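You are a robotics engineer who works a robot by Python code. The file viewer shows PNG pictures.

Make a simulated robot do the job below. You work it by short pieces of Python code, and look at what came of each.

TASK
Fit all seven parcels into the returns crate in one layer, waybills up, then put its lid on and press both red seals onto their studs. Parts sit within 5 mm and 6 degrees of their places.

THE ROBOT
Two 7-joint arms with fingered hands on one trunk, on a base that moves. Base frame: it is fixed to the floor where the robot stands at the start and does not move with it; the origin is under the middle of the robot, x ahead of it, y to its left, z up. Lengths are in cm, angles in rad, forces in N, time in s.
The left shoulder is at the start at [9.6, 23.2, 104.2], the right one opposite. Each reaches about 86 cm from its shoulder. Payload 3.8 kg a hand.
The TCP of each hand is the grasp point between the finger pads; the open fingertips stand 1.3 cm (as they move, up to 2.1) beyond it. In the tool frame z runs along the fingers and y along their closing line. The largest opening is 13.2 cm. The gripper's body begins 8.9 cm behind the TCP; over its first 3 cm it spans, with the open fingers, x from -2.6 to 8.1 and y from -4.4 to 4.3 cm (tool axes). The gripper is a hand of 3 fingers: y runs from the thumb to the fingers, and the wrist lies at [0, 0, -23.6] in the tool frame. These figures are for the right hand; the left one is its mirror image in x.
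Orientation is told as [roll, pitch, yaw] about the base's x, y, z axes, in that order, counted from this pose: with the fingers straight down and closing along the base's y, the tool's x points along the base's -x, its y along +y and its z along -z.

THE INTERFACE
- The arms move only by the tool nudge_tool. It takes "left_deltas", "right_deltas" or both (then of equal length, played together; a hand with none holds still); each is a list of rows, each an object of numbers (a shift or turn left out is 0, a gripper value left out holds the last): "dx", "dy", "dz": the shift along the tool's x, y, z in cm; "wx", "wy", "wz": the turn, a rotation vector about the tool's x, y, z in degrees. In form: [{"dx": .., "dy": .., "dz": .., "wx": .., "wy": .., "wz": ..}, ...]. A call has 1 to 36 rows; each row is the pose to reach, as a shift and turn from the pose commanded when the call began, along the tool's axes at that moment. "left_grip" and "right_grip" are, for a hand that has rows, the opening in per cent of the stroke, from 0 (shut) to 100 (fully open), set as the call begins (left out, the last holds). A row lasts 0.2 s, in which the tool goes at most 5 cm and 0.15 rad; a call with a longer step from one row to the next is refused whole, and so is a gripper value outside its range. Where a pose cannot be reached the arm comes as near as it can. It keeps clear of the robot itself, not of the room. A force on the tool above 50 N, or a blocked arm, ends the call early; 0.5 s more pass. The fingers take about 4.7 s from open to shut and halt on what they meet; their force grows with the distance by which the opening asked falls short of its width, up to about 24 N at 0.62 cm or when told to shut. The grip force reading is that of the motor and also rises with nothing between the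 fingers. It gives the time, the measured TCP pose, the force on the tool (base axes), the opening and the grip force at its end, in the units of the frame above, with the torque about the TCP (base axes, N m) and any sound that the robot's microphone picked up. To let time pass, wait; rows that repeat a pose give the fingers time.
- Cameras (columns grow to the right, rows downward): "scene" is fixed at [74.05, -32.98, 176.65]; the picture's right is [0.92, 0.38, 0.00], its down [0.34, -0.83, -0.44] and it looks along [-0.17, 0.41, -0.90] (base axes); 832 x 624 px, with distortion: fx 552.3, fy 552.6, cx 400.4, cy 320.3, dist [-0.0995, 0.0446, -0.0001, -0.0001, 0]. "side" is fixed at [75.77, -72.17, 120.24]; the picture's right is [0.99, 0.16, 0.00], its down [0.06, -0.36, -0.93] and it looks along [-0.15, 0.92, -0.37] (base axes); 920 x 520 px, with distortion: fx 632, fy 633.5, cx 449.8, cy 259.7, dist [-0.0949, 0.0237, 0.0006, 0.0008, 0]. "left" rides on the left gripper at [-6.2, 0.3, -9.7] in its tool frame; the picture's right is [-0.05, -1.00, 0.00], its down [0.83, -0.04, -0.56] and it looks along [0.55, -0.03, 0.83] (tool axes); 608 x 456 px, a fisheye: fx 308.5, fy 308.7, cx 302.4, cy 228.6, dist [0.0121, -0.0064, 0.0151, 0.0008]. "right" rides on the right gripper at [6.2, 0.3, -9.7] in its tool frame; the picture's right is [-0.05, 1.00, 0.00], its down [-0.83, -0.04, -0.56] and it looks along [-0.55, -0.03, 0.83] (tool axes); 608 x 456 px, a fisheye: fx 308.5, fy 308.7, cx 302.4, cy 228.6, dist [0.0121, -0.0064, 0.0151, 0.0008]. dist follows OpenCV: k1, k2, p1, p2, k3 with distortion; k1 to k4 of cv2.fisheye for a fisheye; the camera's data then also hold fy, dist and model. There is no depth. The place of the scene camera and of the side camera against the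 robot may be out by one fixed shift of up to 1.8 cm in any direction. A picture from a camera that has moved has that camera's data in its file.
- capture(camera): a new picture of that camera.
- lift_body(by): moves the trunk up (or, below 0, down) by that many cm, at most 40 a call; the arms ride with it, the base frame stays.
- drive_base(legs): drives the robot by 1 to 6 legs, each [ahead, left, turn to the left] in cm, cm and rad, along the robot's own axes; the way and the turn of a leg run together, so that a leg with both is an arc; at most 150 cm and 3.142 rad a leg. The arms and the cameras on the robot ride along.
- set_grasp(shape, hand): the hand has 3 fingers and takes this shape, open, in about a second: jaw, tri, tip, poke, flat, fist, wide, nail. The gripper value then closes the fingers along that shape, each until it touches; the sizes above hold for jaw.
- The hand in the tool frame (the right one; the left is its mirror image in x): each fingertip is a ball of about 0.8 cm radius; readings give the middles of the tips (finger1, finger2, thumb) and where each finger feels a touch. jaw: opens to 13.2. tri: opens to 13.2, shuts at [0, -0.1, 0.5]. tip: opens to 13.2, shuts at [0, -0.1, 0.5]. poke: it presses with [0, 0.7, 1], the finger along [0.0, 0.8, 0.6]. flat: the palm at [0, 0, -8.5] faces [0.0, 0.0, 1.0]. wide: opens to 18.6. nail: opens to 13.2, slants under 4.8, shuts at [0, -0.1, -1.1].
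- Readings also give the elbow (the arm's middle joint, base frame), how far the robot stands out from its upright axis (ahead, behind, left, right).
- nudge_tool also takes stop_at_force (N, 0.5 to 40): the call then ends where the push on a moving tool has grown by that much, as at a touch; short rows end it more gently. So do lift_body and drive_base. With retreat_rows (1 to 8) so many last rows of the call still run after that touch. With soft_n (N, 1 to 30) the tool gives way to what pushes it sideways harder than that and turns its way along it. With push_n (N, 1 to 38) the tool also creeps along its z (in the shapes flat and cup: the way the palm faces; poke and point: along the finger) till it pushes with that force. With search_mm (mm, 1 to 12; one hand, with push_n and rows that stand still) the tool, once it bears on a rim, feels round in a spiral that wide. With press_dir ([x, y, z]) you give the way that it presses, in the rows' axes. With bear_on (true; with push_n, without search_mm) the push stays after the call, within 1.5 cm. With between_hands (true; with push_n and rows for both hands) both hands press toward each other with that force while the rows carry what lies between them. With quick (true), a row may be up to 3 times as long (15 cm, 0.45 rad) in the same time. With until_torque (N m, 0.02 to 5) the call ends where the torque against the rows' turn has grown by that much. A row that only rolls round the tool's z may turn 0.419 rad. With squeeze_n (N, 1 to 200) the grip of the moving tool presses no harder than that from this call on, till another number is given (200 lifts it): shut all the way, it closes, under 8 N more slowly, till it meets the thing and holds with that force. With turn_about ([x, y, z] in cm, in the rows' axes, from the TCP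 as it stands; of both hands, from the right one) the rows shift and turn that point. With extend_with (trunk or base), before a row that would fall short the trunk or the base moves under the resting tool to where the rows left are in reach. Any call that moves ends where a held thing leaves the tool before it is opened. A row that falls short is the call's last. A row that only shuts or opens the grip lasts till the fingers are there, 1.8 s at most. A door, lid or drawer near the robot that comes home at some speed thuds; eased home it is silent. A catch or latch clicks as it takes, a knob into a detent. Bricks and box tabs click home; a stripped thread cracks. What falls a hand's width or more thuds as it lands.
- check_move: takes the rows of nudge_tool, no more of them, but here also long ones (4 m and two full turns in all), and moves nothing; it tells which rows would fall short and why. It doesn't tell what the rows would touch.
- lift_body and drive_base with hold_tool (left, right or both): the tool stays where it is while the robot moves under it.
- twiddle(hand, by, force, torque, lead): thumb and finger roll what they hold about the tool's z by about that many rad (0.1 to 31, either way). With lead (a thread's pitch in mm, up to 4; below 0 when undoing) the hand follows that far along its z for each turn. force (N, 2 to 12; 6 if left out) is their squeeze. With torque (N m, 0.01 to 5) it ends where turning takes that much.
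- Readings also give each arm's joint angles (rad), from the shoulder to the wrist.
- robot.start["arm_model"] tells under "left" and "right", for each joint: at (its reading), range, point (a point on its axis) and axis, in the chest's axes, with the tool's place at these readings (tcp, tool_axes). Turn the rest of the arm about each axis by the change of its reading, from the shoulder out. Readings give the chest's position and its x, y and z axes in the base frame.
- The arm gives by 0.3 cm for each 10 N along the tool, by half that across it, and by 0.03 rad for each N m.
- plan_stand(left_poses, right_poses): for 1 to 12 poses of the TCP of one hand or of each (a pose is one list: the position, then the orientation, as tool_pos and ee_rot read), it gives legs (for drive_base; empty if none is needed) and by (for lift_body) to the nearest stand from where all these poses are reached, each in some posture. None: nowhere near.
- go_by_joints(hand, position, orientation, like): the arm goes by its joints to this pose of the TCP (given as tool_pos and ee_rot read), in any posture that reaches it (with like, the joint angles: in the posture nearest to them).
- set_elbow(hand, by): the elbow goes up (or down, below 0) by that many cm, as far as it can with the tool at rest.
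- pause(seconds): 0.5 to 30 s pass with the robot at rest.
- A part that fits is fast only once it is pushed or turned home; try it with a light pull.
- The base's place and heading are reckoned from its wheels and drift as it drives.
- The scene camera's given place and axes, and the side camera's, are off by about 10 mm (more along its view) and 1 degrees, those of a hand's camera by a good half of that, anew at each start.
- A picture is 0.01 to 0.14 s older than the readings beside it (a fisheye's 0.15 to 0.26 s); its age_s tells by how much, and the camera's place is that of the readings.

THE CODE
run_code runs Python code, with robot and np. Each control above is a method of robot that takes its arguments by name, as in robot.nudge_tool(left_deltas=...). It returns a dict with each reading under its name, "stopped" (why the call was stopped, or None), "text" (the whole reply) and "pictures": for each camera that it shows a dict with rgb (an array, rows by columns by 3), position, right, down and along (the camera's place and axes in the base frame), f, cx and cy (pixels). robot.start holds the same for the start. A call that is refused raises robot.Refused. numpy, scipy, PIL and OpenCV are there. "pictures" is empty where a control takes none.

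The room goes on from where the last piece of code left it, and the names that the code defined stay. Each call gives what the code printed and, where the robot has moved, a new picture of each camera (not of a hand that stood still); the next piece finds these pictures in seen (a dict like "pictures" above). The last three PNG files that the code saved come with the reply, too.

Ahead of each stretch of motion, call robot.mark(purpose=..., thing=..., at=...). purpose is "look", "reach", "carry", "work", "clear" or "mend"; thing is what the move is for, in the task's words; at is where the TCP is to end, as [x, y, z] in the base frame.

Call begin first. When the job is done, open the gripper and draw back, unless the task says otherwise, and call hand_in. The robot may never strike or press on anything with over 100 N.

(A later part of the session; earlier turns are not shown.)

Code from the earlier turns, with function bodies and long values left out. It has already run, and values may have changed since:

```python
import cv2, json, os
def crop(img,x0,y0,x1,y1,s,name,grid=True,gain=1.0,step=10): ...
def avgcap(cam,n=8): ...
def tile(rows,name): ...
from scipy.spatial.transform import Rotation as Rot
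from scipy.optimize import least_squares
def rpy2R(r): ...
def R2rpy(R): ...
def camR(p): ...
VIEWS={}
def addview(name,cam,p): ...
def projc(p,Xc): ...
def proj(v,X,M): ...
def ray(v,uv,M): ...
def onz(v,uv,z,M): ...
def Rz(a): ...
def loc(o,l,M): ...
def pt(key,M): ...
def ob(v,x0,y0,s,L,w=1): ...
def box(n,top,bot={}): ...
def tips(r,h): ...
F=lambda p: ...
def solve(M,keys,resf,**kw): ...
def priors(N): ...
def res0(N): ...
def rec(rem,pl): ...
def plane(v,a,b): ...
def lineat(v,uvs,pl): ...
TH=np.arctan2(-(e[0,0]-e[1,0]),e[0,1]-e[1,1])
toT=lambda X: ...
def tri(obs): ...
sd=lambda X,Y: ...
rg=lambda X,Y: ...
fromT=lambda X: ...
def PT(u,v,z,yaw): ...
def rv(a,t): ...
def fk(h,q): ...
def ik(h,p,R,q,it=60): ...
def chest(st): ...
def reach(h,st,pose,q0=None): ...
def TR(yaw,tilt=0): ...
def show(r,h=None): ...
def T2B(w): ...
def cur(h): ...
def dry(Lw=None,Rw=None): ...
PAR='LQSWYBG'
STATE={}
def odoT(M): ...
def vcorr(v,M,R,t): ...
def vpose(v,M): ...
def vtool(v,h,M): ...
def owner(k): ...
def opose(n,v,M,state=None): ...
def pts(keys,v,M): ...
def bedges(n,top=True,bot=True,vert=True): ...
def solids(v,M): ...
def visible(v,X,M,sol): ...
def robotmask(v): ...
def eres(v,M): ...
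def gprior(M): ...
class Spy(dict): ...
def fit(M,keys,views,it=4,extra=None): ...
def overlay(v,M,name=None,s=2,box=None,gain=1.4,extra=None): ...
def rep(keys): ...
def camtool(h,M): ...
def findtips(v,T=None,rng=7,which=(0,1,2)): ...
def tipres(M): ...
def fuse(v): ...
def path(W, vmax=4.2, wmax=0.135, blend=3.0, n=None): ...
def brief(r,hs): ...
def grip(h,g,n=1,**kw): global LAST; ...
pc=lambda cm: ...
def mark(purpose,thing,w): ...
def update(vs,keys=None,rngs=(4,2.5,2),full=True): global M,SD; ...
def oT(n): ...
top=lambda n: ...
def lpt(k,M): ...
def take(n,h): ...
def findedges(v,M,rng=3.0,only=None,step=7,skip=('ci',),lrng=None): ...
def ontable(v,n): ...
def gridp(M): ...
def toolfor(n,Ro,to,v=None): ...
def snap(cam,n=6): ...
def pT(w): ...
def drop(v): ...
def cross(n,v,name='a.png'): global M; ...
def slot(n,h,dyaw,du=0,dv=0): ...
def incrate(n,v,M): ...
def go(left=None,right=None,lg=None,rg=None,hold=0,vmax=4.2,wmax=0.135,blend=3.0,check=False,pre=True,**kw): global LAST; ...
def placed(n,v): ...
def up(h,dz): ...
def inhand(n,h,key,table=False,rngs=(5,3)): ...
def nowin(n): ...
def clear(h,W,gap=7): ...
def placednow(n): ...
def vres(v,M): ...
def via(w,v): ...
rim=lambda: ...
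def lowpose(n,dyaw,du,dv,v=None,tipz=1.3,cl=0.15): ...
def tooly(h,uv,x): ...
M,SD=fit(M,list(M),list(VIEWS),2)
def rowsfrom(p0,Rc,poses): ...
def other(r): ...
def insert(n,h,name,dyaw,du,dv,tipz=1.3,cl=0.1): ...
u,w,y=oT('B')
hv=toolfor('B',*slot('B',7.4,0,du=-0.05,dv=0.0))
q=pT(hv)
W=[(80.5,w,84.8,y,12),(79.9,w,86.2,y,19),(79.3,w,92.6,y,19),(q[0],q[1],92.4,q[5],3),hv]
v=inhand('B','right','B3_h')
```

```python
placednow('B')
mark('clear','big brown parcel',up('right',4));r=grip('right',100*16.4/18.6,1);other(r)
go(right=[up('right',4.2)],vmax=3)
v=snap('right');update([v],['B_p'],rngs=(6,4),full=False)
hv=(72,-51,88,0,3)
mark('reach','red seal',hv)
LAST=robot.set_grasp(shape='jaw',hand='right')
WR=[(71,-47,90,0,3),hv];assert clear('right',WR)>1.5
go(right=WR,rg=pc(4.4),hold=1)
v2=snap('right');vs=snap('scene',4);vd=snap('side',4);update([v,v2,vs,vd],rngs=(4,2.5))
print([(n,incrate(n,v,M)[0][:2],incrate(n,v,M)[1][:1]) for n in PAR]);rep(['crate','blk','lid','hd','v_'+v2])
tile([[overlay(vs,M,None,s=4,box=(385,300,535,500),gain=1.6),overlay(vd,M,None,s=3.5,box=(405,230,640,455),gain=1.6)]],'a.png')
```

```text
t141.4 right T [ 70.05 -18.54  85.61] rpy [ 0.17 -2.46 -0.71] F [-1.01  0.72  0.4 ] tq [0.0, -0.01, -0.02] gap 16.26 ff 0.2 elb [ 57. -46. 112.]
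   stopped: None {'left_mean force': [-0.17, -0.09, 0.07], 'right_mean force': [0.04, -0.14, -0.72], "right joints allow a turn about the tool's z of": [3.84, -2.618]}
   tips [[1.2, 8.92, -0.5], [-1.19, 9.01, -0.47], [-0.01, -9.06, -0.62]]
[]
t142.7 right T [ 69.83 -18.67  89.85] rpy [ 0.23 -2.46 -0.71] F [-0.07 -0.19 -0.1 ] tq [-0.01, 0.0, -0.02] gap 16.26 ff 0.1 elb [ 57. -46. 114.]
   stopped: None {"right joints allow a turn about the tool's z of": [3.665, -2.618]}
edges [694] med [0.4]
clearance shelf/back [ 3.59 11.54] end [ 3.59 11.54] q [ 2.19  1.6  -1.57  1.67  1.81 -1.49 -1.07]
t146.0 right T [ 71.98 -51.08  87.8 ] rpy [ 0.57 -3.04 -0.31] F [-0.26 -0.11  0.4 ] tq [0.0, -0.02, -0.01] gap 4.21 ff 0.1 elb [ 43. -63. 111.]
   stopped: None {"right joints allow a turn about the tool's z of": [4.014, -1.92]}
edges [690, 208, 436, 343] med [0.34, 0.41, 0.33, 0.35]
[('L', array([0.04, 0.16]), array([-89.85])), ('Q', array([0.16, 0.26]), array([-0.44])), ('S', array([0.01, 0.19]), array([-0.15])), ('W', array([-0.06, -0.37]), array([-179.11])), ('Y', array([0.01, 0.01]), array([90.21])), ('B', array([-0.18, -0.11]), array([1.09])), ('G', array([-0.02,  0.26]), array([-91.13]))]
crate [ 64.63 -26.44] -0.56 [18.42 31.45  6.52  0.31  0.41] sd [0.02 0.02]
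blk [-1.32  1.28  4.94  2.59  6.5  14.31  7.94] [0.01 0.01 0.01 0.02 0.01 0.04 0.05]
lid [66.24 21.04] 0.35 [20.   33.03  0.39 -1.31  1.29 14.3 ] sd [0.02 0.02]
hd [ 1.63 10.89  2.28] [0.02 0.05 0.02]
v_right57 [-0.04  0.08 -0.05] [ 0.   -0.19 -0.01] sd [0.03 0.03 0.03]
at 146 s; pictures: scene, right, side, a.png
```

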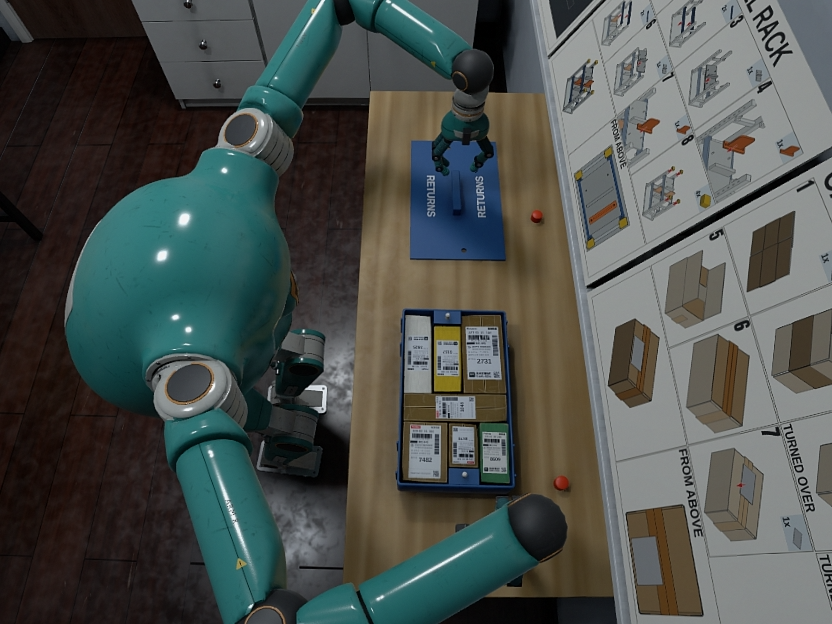

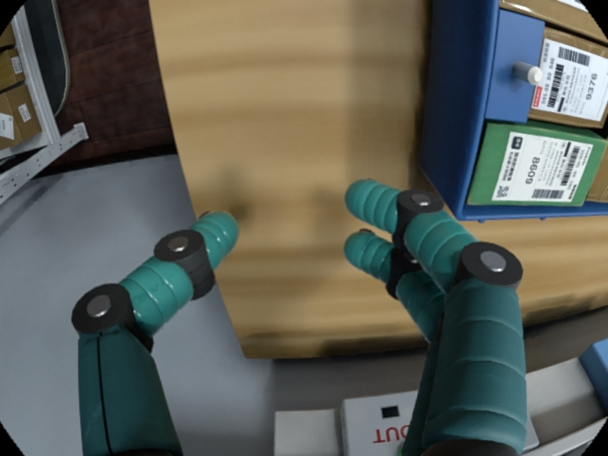

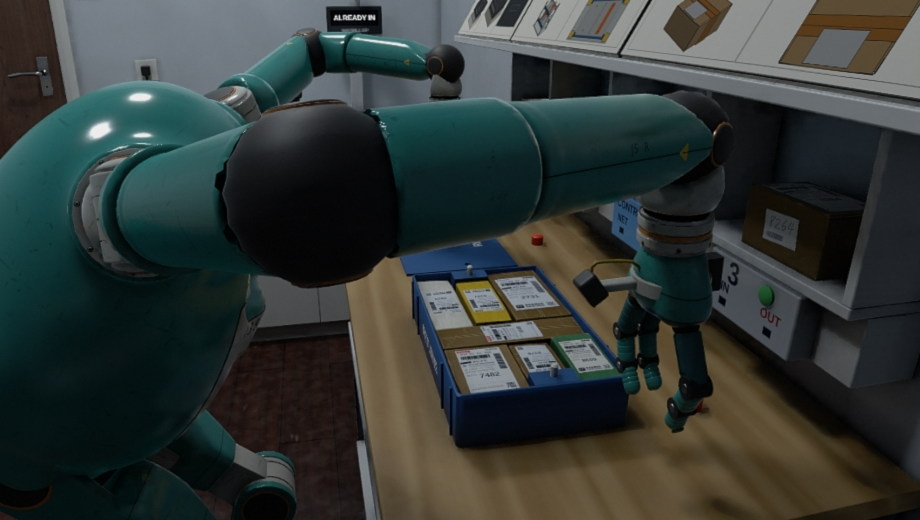

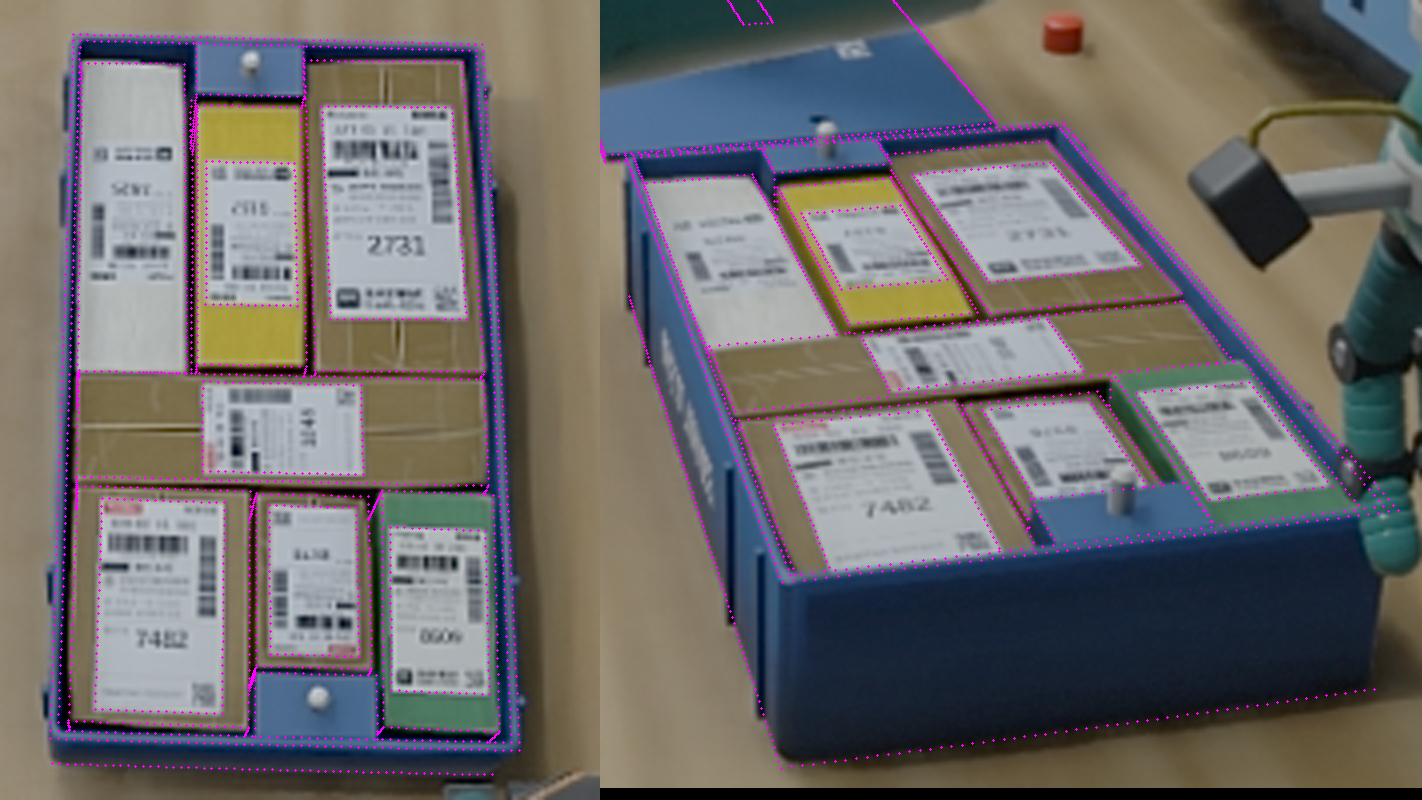

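```python
v=snap('left');ob(v,0,0,1,[(('hole',-1),(307.7,304))],0.7)
update([v],rngs=(5,3,2));rep(['lid','v_'+v,'v_left43']);im1=overlay(v,M,None,s=1.5,box=(100,0,560,456))
u,w,y=oT('lid');zg=M['zt'][0]+2.15;gp=(via((u,w,zg,y+90),v)[0],T2B((0,0,0,y+90))[1])
mark('reach','lid',gp)
go(left=[(gp[0]+[0,0,3],gp[1]),gp],vmax=2,wmax=0.06,blend=1);print(pT(gp))
r=grip('left',0,1,squeeze_n=20)
take('lid','left');v=inhand('lid','left','lid0_h',True)
tile([[im1,overlay(v,M,None,s=1.5)]],'a.png')
```

```text
edges [189] med [0.23]
lid [66.25 21.04] 0.35 [20.   33.03  0.39 -1.31  1.32 14.3 ] sd [0.02 0.02]
v_left60 [-0.09  0.06  0.03] [ 0.23 -0.25  0.03] sd [0.03 0.03 0.02]
v_left43 [-0.11 -0.12 -0.05] [ 0.27 -0.09 -0.26] sd [0.02 0.03 0.02]
t147.5 left T [66.31 21.02 80.25] rpy [-0.23  0.06 90.21] F [ 0.66  0.6  -0.5 ] tq [0.0, 0.0, 0.03] gap 4.23 ff 0.1 elb [ 44.  39. 112.]
   stopped: None {"left joints allow a turn about the tool's z of": [3.665, -2.094]}
[66.3  20.92 80.13  0.    0.   90.35]
t149.4 left T [66.31 21.02 80.22] rpy [-0.23  0.06 90.21] F [ 0.75 -0.29  0.4 ] tq [-0.04, 0.04, 0.0] gap 1.57 ff 19.9 elb [ 44.  39. 112.]
   stopped: None {'left_mean force': [-0.02, -0.11, 0.22], 'left_touch': [[-1.21, 1.04, 0.52], [1.27, 1.04, 0.46], [0.05, -0.82, 0.31]], 'right_mean force': [-0.11, 0.0, -0.01], "left joints allow a turn about the tool's z of": [3.665, -2.094]}
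   tips [[-1.21, 1.5, 0.56], [1.11, 1.53, 0.49], [-0.07, -1.4, 0.33]]
edges [206] med [0.15]
edges [206] med [0.16]
lid0_h [0.03 0.07 2.12] [-0.45 -0.02  0.05] sd [0.04 0.02 0.03]
v_left61 [0.   0.01 0.01] [ 0.01 -0.04  0.01] sd [0.06 0.06 0.03]
at 149 s; pictures: scene, left, side, a.png
```

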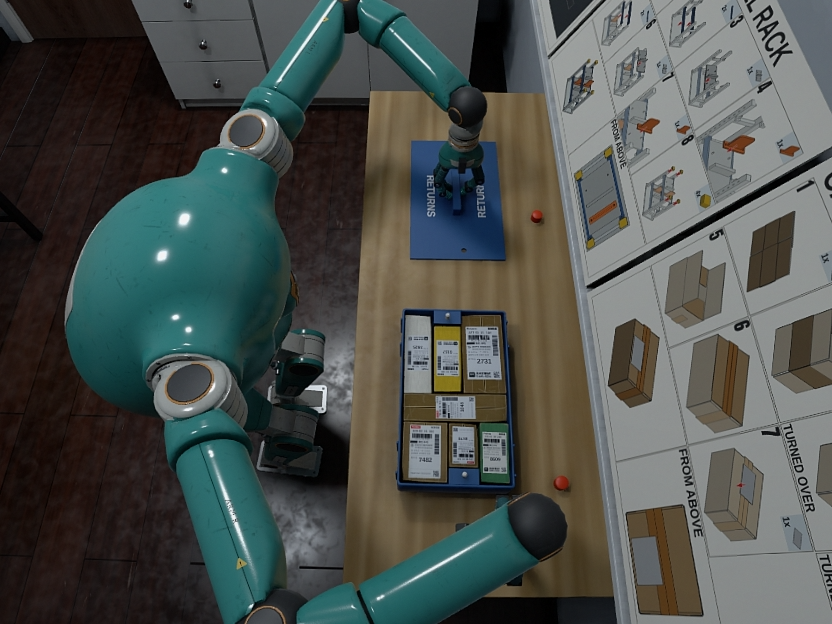

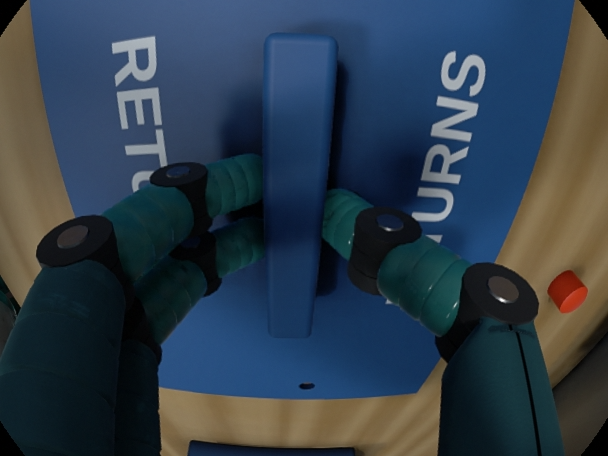

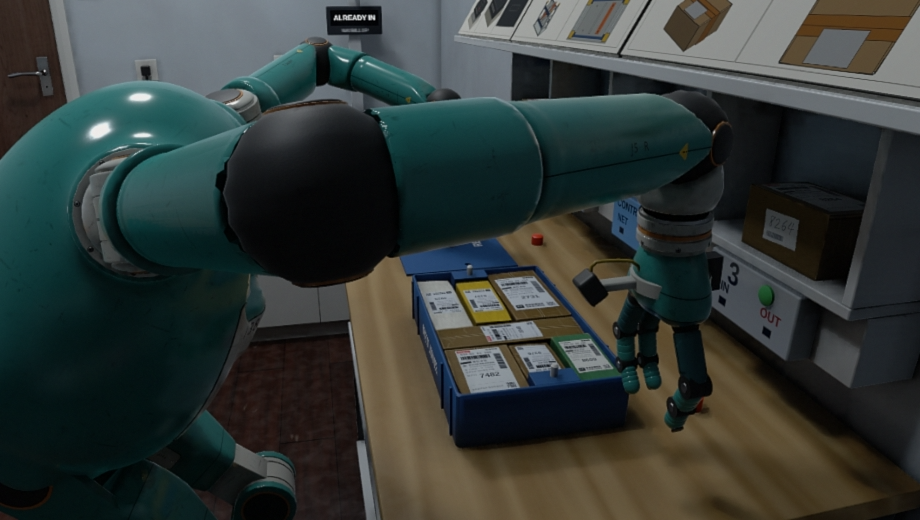

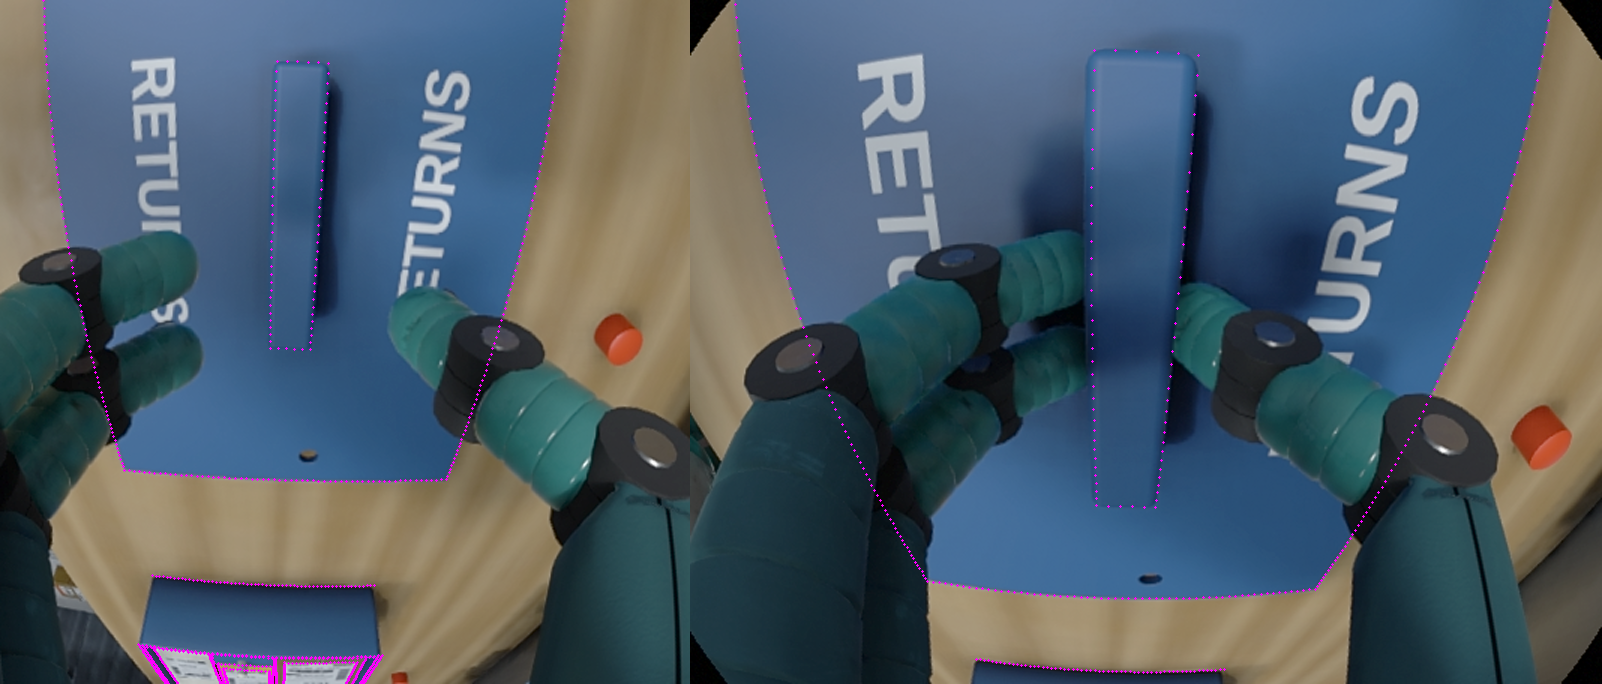

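```python
def lidslot(h,du=0,dv=0,dy=0):
    Rc,tc=opose('crate',None,M,STATE);return Rc@Rz(np.radians(dy)),tc+Rc@np.array([du,dv,M['crate'][5]+h])
hv=toolfor('lid',*lidslot(2.7));q=pT(hv);print(q)
mark('carry','lid',hv)
go(left=[up('left',7),(66,12,91,90.1),(q[0],q[1]+1,91,q[5]),hv],hold=2,vmax=3.2,blend=2)
v=inhand('lid','left','lid1_h');print(incrate('lid',v,M))
def lidfit(v,name='a.png'):
    global M
    R,t=opose('lid',v,M);yaw=np.arctan2(R[1,0],R[0,0]);M['tmp']=np.r_[t,Rot.from_matrix(R@Rz(-yaw)).as_rotvec()[:2],yaw];x0=M['tmp'].copy()
    vs=[snap('scene',4),snap('side',4),snap('right',6)]
    for x in vs:VIEWS[x]['state']['lid']=('free','tmp')
    for k in('R','t','read'):VIEWS[vs[2]][k]=VIEWS['right57'][k]
    M['v_'+vs[2]]=M['v_right57'].copy()
    for rng in(3,2,2):
        for x in vs:findedges(x,M,rng*(2 if x==vs[2] else 1),only=['lid'],step=5)
        M,s=fit(M,['tmp'],vs,2,extra=lambda N:(N['tmp']-x0)/np.array([.15,.15,.15,.008,.008,.005]))
    l,e=incrate('lid',vs[0],M);print('other cams',l,e,s['tmp'][:3])
    Rc,tc=opose('crate',v,M)
    for sg in(1,-1):print(' hole-stud',sg,(pts([('hole',sg)],vs[0],M)[0]-pts([('stud',sg)],vs[0],M)[0])@Rc)
    if name:tile([[overlay(vs[0],M,None,s=3,box=(385,290,535,500),gain=1.6),overlay(vs[1],M,None,s=2.8,box=(400,230,645,455),gain=1.6),overlay(vs[2],M,None,s=2.4,box=(400,0,608,260),gain=1.3)]],name)
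    out=opose('lid',vs[0],M)
    for x in vs:drop(x)
    M.pop('tmp');return out
LF=lidfit(v)
```

```text
[ 64.68 -26.41  89.45  -0.45   0.02  89.49]
t153.9 left T [ 64.46 -26.57  89.56] rpy [-0.23  0.17 89.3 ] F [ 1.15  0.19 -3.2 ] tq [-0.01, 0.02, 0.02] gap 1.56 ff 20.2 elb [ 58.   3. 116.]
   stopped: None {'left_mean force': [0.17, -0.26, -2.68], 'left_touch': [[-1.22, 0.98, 0.53], [1.22, 1.09, 0.52], [0.03, -0.84, 0.31]], 'right_mean force': [-0.14, 0.05, 0.29], "left joints allow a turn about the tool's z of": [4.363, -1.92]}
edges [162] med [0.12]
edges [160] med [0.12]
lid1_h [0.01 0.05 2.13] [0.4  0.   0.02] sd [0.04 0.02 0.03]
v_left62 [-0. -0. -0.] [-0.  0.  0.] sd [0.07 0.07 0.07]
(array([-0.14, -0.15,  9.31]), array([-0.12, -0.57, -0.2 ]))
other cams [-0.09 -0.1   9.33] [ 0.09 -0.55 -0.12] [0.01 0.02 0.02]
 hole-stud 1 [-0.11 -0.11  1.74]
 hole-stud -1 [-0.02 -0.09  1.82]
at 154 s; pictures: scene, left, side, a.png
```

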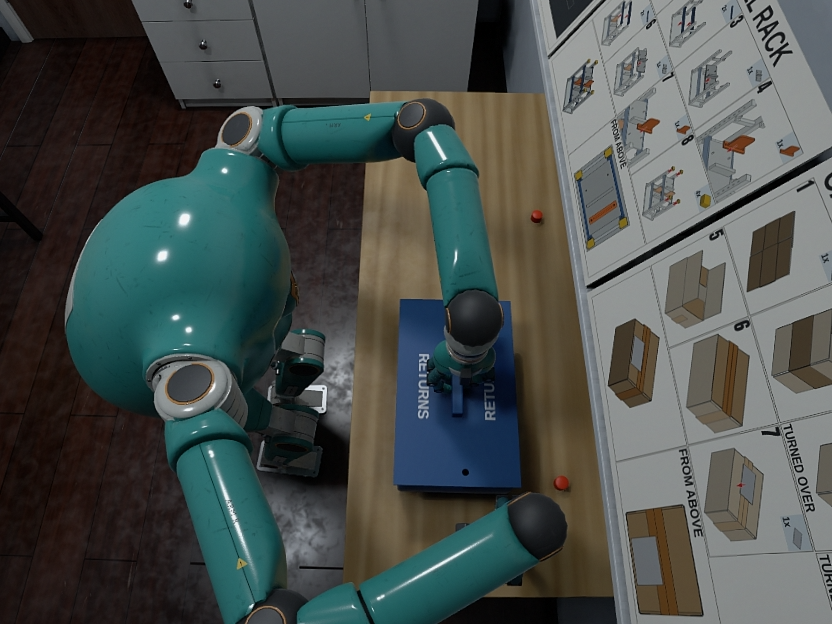

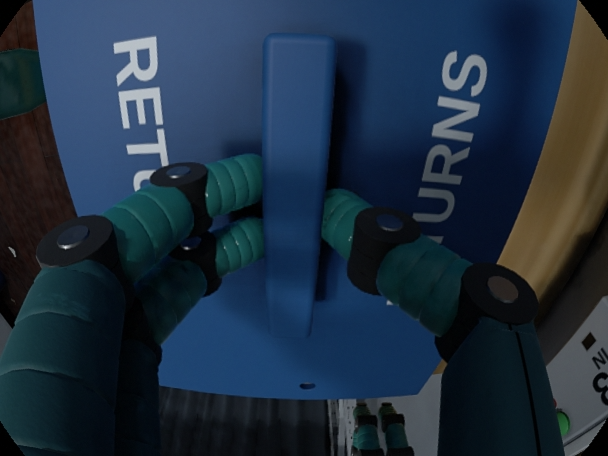

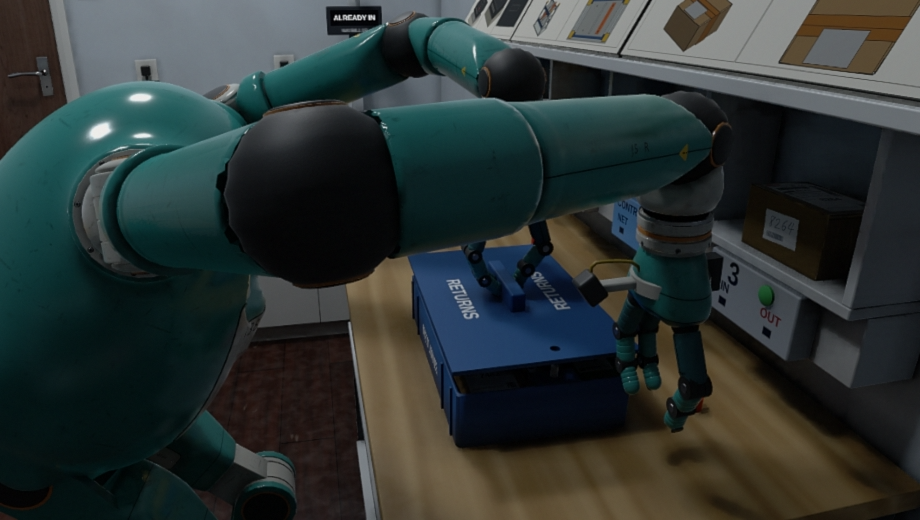

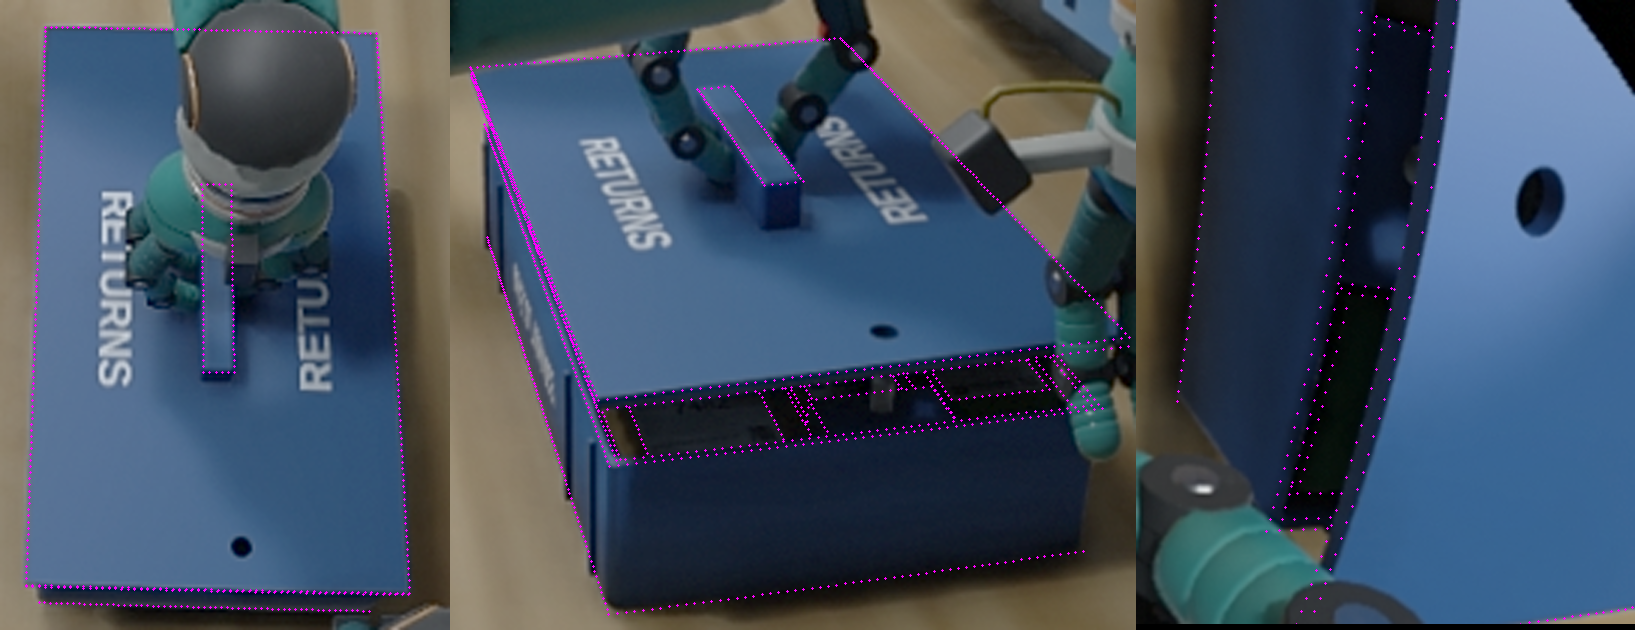

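```python
def lidnow():
    s=STATE['lid'];p,R=cur('left');o=M[s[2]];Ro=R@Rot.from_rotvec(o[3:]).as_matrix()@s[3];t=p+R@o[:3];Rs,ts=lidslot(0)
    return (t-ts)@Rs,np.degrees(Rot.from_matrix(Rs.T@Ro).as_euler('zyx'))
print(lidnow())
mark('carry','lid',toolfor('lid',*lidslot(0)))
go(left=[toolfor('lid',*lidslot(1.8,-0.06,-0.06,-0.1),v)],vmax=0.4,wmax=0.02,blend=0.1);e=lidnow();print(e)
assert np.hypot(e[0][0]+0.05,e[0][1]+0.05)<0.16 and abs(e[1][0]+0.1)<0.3
r=go(left=[up('left',-e[0][2]-0.2)],vmax=0.25,wmax=0.02,blend=0.1,stop_at_force=4.5);print(lidnow());other(r)
```

```text
(array([-0.21, -0.15,  2.8 ]), array([-0.15, -0.63, -0.18]))
t155.2 left T [ 64.6  -26.33  88.51] rpy [ 0.4  -0.11 89.36] F [ 0.16  0.69 -2.3 ] tq [0.02, 0.0, 0.02] gap 1.56 ff 20.1 elb [ 58.   3. 115.]
   stopped: None {'left_touch': [[-1.13, 1.06, 0.42], [1.22, 0.99, 0.45], [0.0, -0.83, 0.3]], "left joints allow a turn about the tool's z of": [4.363, -1.92]}
(array([-0.1 ,  0.1 ,  1.75]), array([-0.09, -0.  ,  0.11]))
t157.9 left T [ 64.72 -26.32  86.89] rpy [ 0.4  -0.11 89.36] F [-0.28 -0.43 -0.9 ] tq [0.0, -0.02, -0.02] gap 1.56 ff 19.8 elb [ 59.   3. 114.]
   stopped: stopped in row 10 (left hand): the force on the tool changed by as much as was asked; the commanded pose now lies on the row's line, as far along as the tool got {'left_touch': [[-1.26, 0.96, 0.4], [1.22, 0.96, 0.5], [-0.03, -0.74, 0.34]], "left joints allow a turn about the tool's z of": [4.363, -2.094], 'stopped in row 10 (left hand)': "the force on the tool changed by as much as was asked; the commanded pose now lies on the row's line, as far along as the tool got"}
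(array([0.03, 0.12, 0.13]), array([-0.09, -0.  ,  0.11]))
["stopped in row 10 (left hand): the force on the tool changed by as much as was asked; the commanded pose now lies on the row's line, as far along as the tool got"]
at 158 s; pictures: scene, left, side
```

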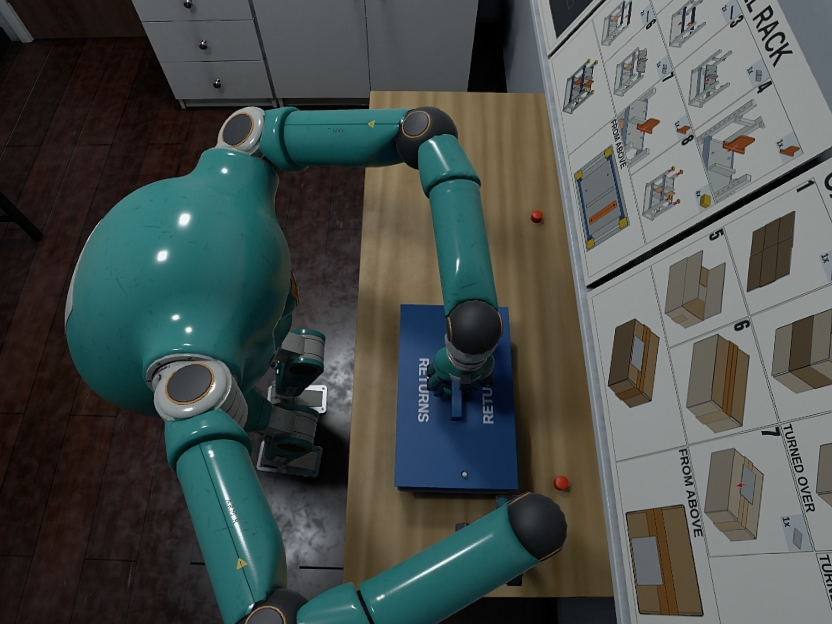

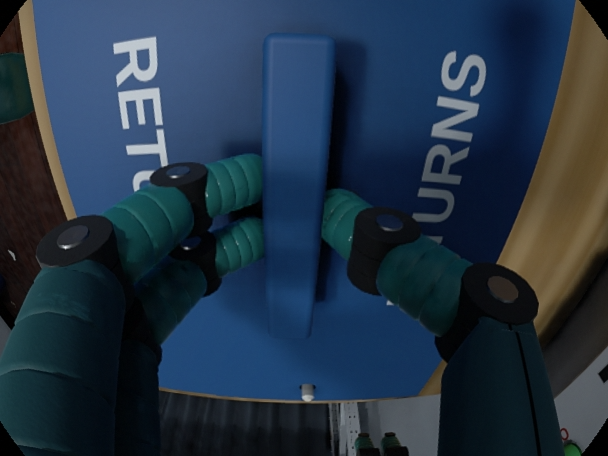

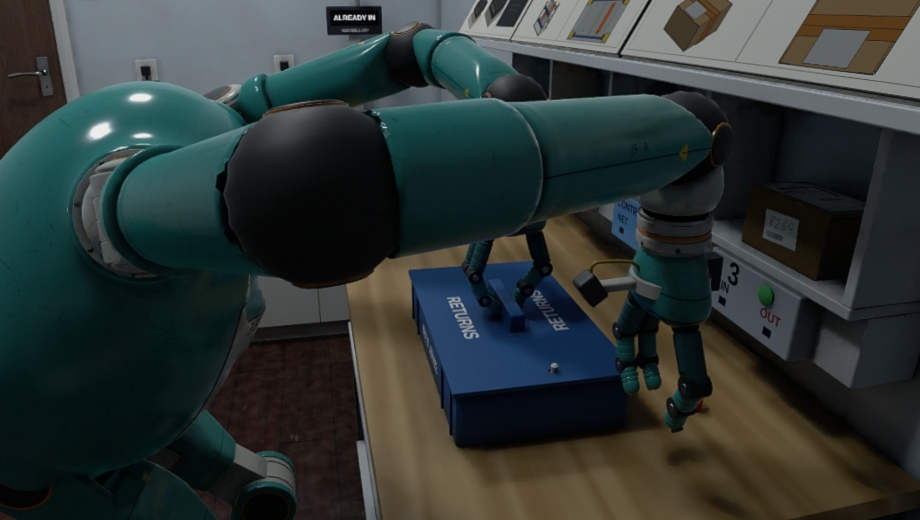

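```python
mark('work','lid',up('left',-0.1))
r=go(left=[up('left',-0.6)],vmax=0.2,wmax=0.02,blend=0.1,stop_at_force=9);print(lidnow());other(r)
placednow('lid')
mark('clear','lid',up('left',4));r=grip('left',pc(4.2),1);other(r)
def redsil(v,c,rad):
    im=VIEWS[v]['p']['rgb'];x0,y0=int(c[0]-rad),int(c[1]-rad);n=int(2*rad)+1
    if x0<0 or y0<0 or x0+n>im.shape[1] or y0+n>im.shape[0]:
        im=np.pad(im,((80,80),(80,80),(0,0)));sub=im[y0+80:y0+80+n,x0+80:x0+80+n]
    else: sub=im[y0:y0+n,x0:x0+n]
    f=cv2.resize(sub.astype(np.float32),None,fx=4,fy=4,interpolation=cv2.INTER_LINEAR);m=((f[...,0]-f[...,1])/(f[...,0]+8)>0.38).astype(np.uint8)
    k,lab,st,ce=cv2.connectedComponentsWithStats(m)
    if k<2:return None
    m=(lab==1+np.argmax(st[1:,4])).astype(np.uint8);ct=max(cv2.findContours(m,cv2.RETR_EXTERNAL,cv2.CHAIN_APPROX_NONE)[0],key=len)[:,0]
    return (ct+0.5)/4-0.5+[x0,y0]
ANG=np.linspace(0,2*np.pi,72,endpoint=False);RING=np.c_[np.cos(ANG),np.sin(ANG),0*ANG];DIRS=RING[::4,:2]
def cyl(t,r,h,R=np.eye(3)): return t+np.vstack([RING*r,RING*r+[0,0,h]])@R.T
SV={1:['scene0','side0','left2','left19','left60','left61','right52'],2:['scene0','side0','right1','left23','left31','left34','right49']}
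SIL={}
for i in SV:
    for x in SV[i]:
        uv=proj(x,cyl(np.r_[M['seal%d'%i],M['zt'][0]],1.3,1.5),M);SIL[i,x]=(redsil(x,uv.mean(0),np.ptp(uv,axis=0).max()*.5+6)@DIRS.T).max(0)
def sres(x): return np.concatenate([(proj(v_,cyl(np.r_[x[2*i-2:2*i],M['zt'][0]],x[4],x[5]),M)@DIRS.T).max(0)-s for (i,v_),s in SIL.items()])
o=least_squares(sres,np.r_[M['seal1'],M['seal2'],1.3,1.5],loss='soft_l1',f_scale=0.5);SE=o.x
print(toT([*SE[:2],0]),toT([*SE[2:4],0]),SE[4:],np.abs(o.fun).reshape(len(SIL),-1).mean(1),M['zt'])
tile([[crop(VIEWS['left61']['p']['rgb'],535,260,600,325,7,None,grid=False),crop(VIEWS['left34']['p']['rgb'],390,205,455,270,7,None,grid=False,gain=1.5),crop(avgcap('right',4)['rgb'],495,40,560,105,7,None,grid=False)]],'a.png')
```

```text
t159.4 left T [ 64.73 -26.32  86.87] rpy [ 0.29 -0.17 89.36] F [ 0.86 -1.09 -1.7 ] tq [-0.02, -0.01, 0.0] gap 1.57 ff 20.0 elb [ 59.   3. 114.]
   stopped: stopped in row 5 (left hand): the force on the tool changed by as much as was asked; the commanded pose now lies on the row's line, as far along as the tool got {'left_touch': [[-1.26, 1.0, 0.44], [1.2, 0.98, 0.54], [0.07, -0.82, 0.25]], "left joints allow a turn about the tool's z of": [4.363, -1.92], 'stopped in row 5 (left hand)': "the force on the tool changed by as much as was asked; the commanded pose now lies on the row's line, as far along as the tool got"}
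(array([0.04, 0.12, 0.11]), array([-0.09, -0.12,  0.17]))
["stopped in row 5 (left hand): the force on the tool changed by as much as was asked; the commanded pose now lies on the row's line, as far along as the tool got"]
t160.7 left T [ 64.77 -26.29  86.84] rpy [ 0.46 -0.23 89.36] F [ 1.04 -0.08  0.2 ] tq [-0.01, -0.01, 0.03] gap 4.2 ff 0.1 elb [ 58.   3. 114.]
   stopped: None {'left_mean force': [-0.16, 0.18, 0.06], 'right_mean force': [0.19, 0.0, 0.08], "left joints allow a turn about the tool's z of": [4.363, -1.92]}
   tips [[-1.18, 2.85, 0.44], [1.24, 2.85, 0.49], [0.05, -3.03, 0.4]]
[]
[[83.67 15.68  0.  ]] [[ 83.18 -40.84   0.  ]] [1.15 1.61] [0.16 0.3  0.54 0.17 0.17 0.49 0.28 0.26 0.2  0.21 0.44 0.53 0.56 0.48] [78.11]
at 161 s; pictures: scene, left, side, a.png
```

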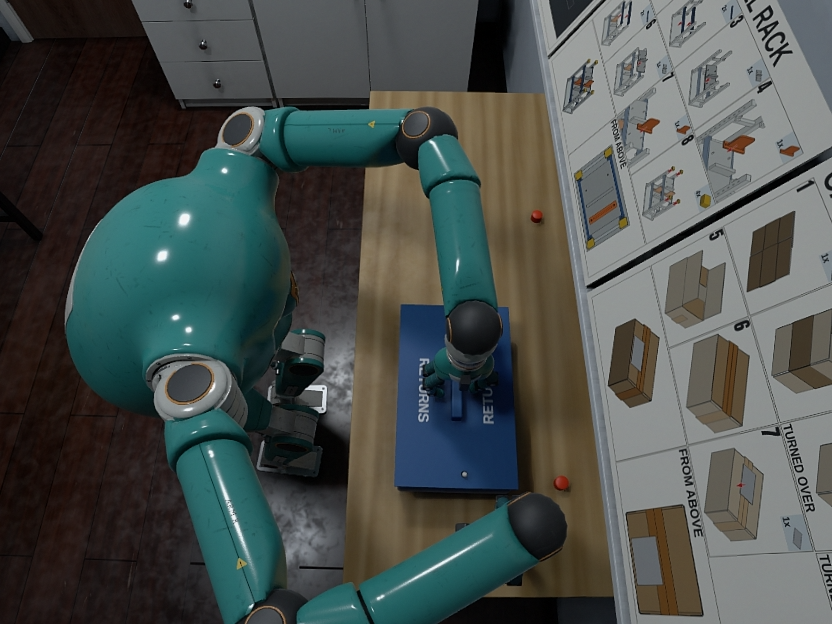

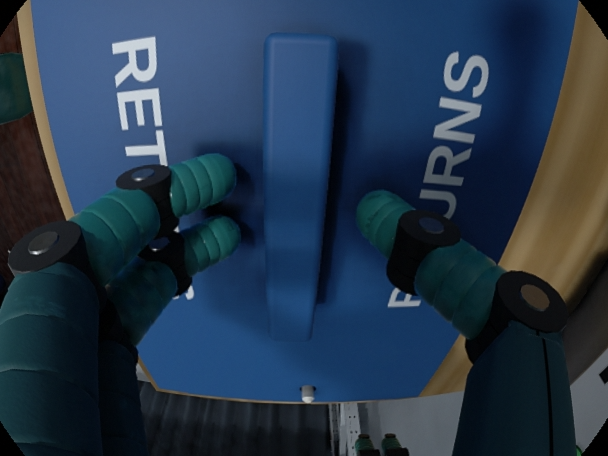

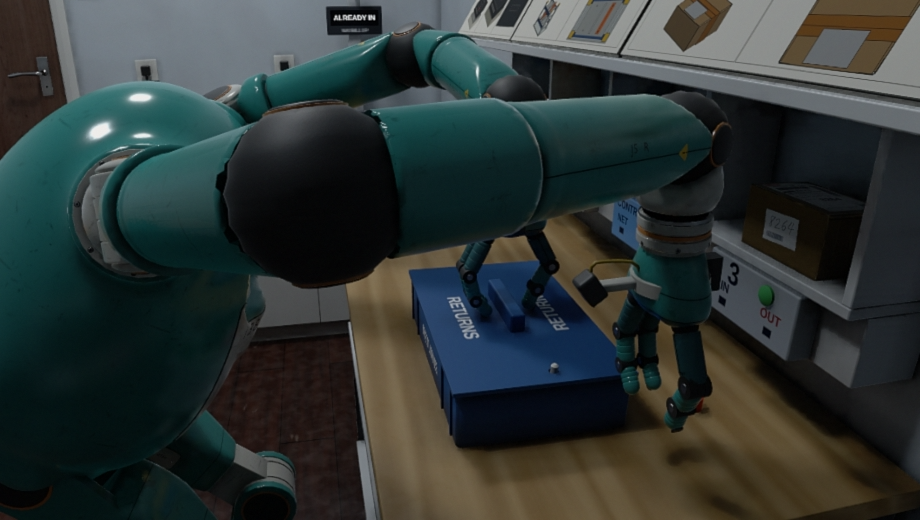

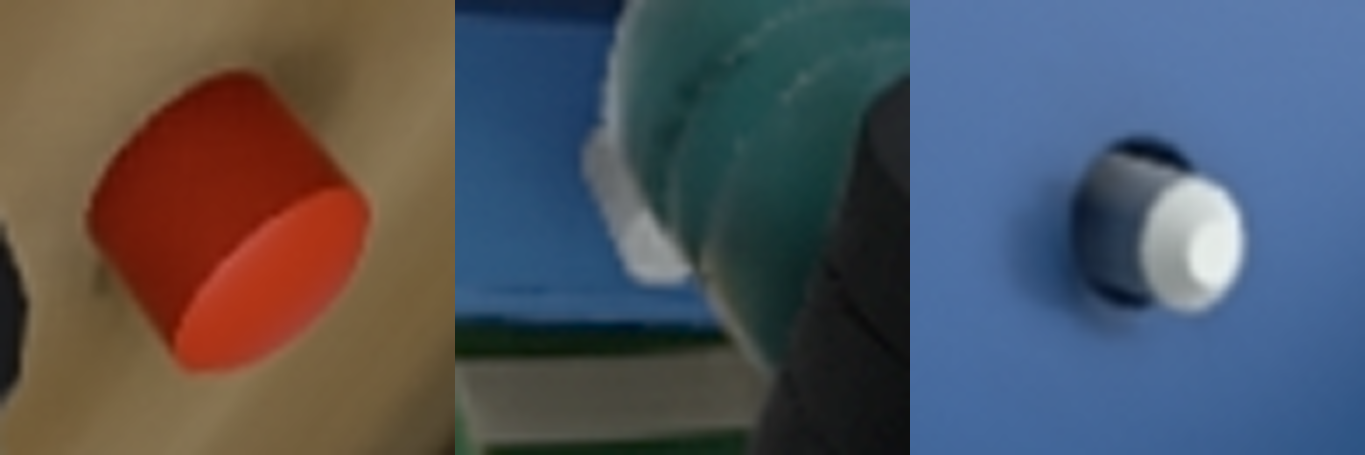

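```python
def sealgrasp(xy,yaw,tilt,dz=0):
    R=Rz(TH)@TR(yaw,tilt);z=M['zt'][0]+0.8+0.1+1.2*np.sin(np.radians(tilt));return np.r_[xy,z+dz]-R@np.array([0,0.23,0.5]),R
hv=sealgrasp(SE[:2]+fromT([-0.4,0,0])[:2],180,10,3.0);print(pT(hv))
W=[up('left',4),(66,-8,91,120,3),(78,13,85.5,175,12),hv];assert clear('left',W,4.2)>0.5
mark('reach','red seal',hv)
go(left=W,blend=2,hold=2)
v=snap('left');vs=snap('scene',4);vd=snap('side',4);update([vs,vd],rngs=(3,2));print(incrate('lid',vs,M));rep(['crate'])
def fitseal(v,xy,z=None):
    z=M['zt'][0] if z is None else z
    uv=proj(v,cyl(np.r_[xy,z],SE[4],SE[5]),M);s=(redsil(v,uv.mean(0),np.ptp(uv,axis=0).max()*.5+14)@DIRS.T).max(0)
    o=least_squares(lambda x:np.r_[(proj(v,cyl(np.r_[x[:2],z],x[2],x[3]),M)@DIRS.T).max(0)-s,(x[2:]-SE[4:])/0.1],np.r_[xy,SE[4:]],loss='soft_l1',f_scale=0.5)
    print('seal',toT([*o.x[:2],0]),o.x[2:],np.abs(o.fun).mean());return o.x[:2]
s1=fitseal(v,SE[:2])
tile([[crop(VIEWS[vs]['p']['rgb'],385,295,535,500,3,None,grid=False,gain=1.5),crop(VIEWS[vd]['p']['rgb'],400,100,700,455,2,None,grid=False,gain=1.5)]],'a.png')
```

```text
[ 83.18  15.91  82.71   0.    10.   180.  ]
clearance shelf/back [2.92 1.15] end [3.76 1.15] q [ 2.33  1.25 -1.91  1.46 -1.31  1.15  2.22]
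t164.5 left T [82.96 16.   82.46] rpy [  0.11   9.91 179.89] F [-1.2 -0.6  0.4] tq [-0.01, 0.0, -0.01] gap 4.23 ff 0.1 elb [ 54.  30. 113.]
   stopped: None {'left_mean force': [0.4, 0.59, -0.07], 'right_mean force': [0.21, -0.01, 0.04], "left joints allow a turn about the tool's z of": [5.236, -0.698]}
edges [112, 108] med [0.24, 0.17]
(array([0.03, 0.23, 6.52]), array([ 0.02,  0.  , -0.  ]))
crate [ 64.63 -26.44] -0.57 [18.41 31.44  6.52  0.31  0.41] sd [0.02 0.02]
seal [[83.74 15.62  0.  ]] [1.18 1.56] 0.37332376738738693
at 165 s; pictures: scene, left, side, a.png
```

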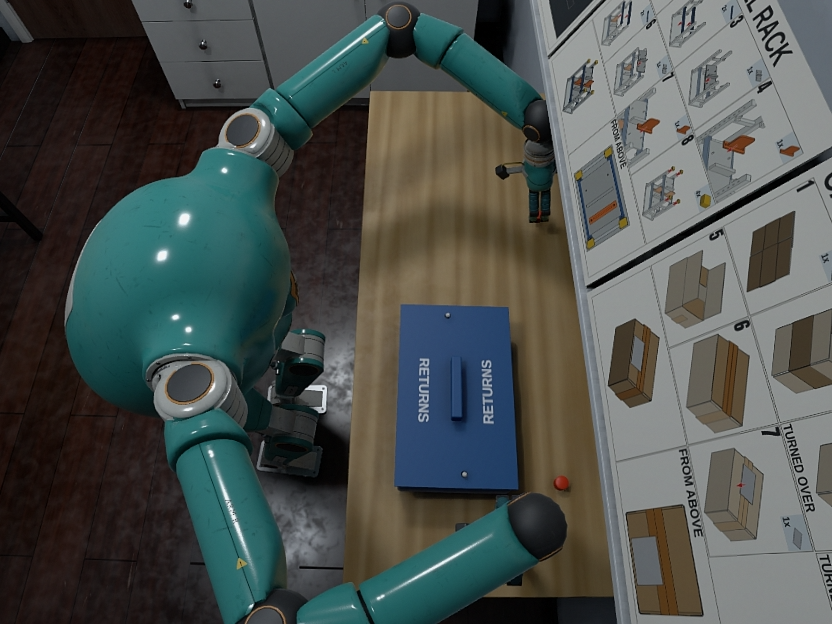

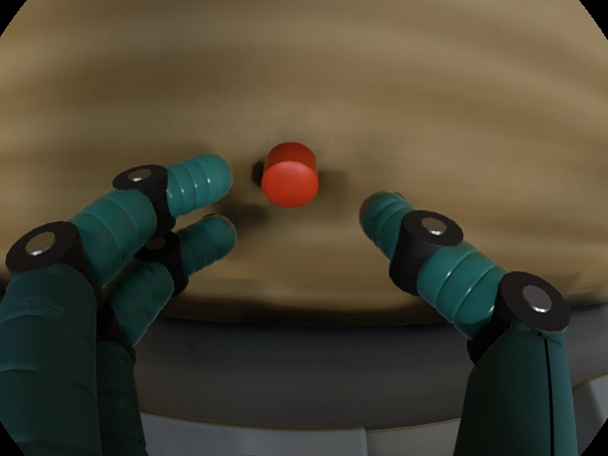

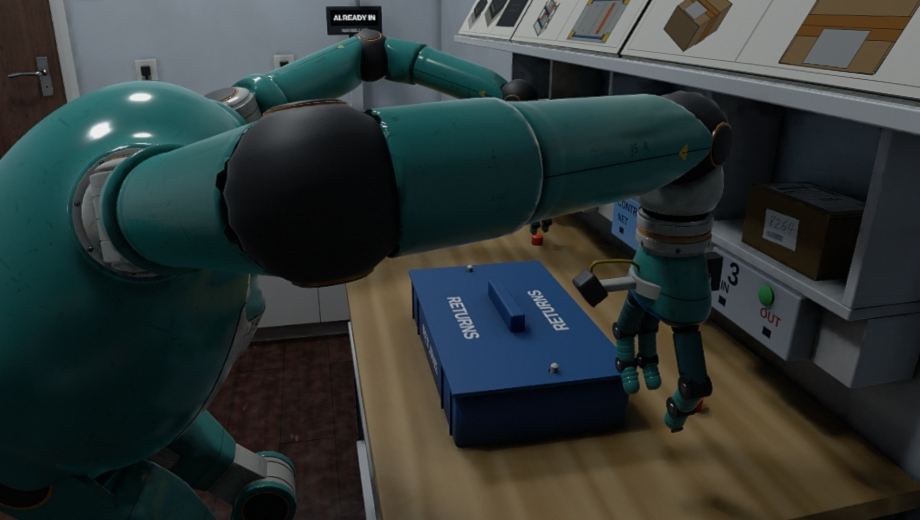

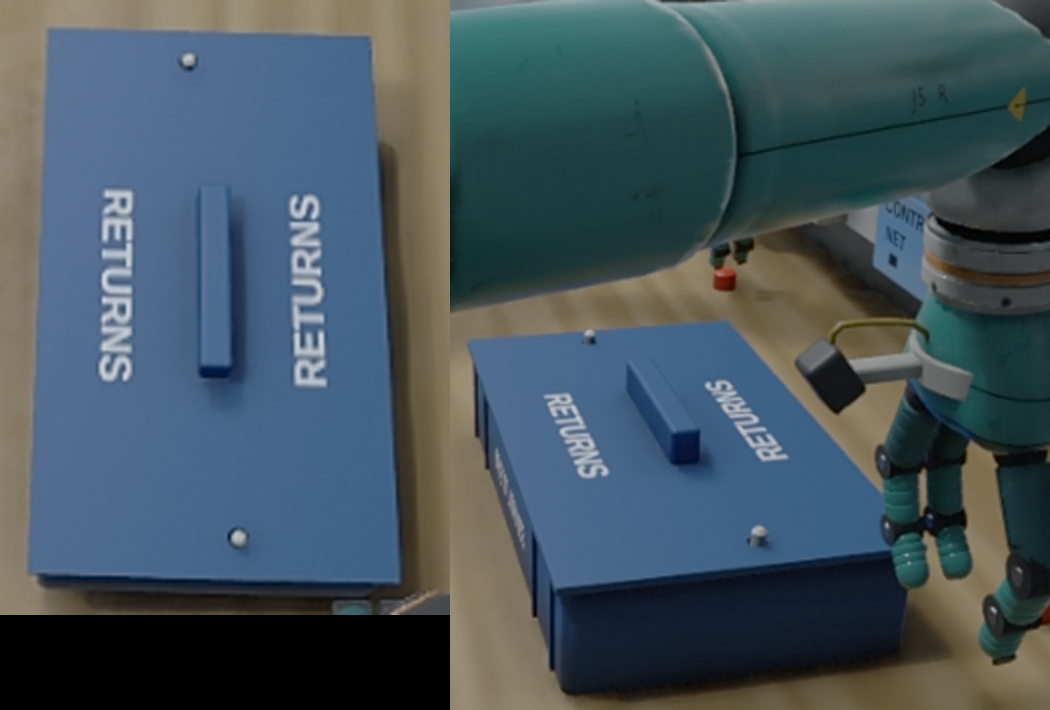

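```python
gp=sealgrasp(s1,180,7,0.03);print(pT(gp));W=[sealgrasp(s1,180,7.5,1.8),gp];assert clear('left',W,4.2)>-0.3
mark('reach','red seal',gp)
r=go(left=W,vmax=0.5,wmax=0.03,blend=0.3,stop_at_force=2.5)
r=grip('left',0,2,squeeze_n=14)
v=snap('left');crop(VIEWS[v]['p']['rgb'],200,130,400,290,5,'a.png',grid=False,gain=1.4);
```

```text
[ 83.68  15.85  79.68   0.     7.   180.  ]
clearance shelf/back [4.09 0.05] end [5.58 0.05] q [ 2.25  1.19 -1.9   1.37 -1.27  1.15  2.17]
t166.7 left T [83.76 15.73 79.68] rpy [  -0.29    7.05 -179.71] F [-0.24  0.2   0.2 ] tq [-0.01, -0.04, -0.02] gap 4.23 ff 0.0 elb [ 55.  29. 111.]
   stopped: None {"left joints allow a turn about the tool's z of": [5.061, -0.873]}
t168.9 left T [83.75 15.71 79.73] rpy [  -0.23    7.05 -179.71] F [-1.02 -0.14 -0.1 ] tq [0.0, -0.01, -0.02] gap 1.59 ff 9.3 elb [ 55.  29. 111.]
   stopped: None {'left_mean force': [0.08, -0.09, 0.05], 'left_touch': [[-0.87, 1.14, 0.47], [0.64, 0.91, 0.39], [-0.16, -0.96, 0.39]], 'right_mean force': [0.05, -0.26, -0.02], "left joints allow a turn about the tool's z of": [5.061, -0.873]}
   tips [[-1.16, 1.73, 0.51], [1.16, 1.27, 0.51], [-0.06, -1.59, 0.39]]
at 169 s; pictures: scene, left, side, a.png
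```

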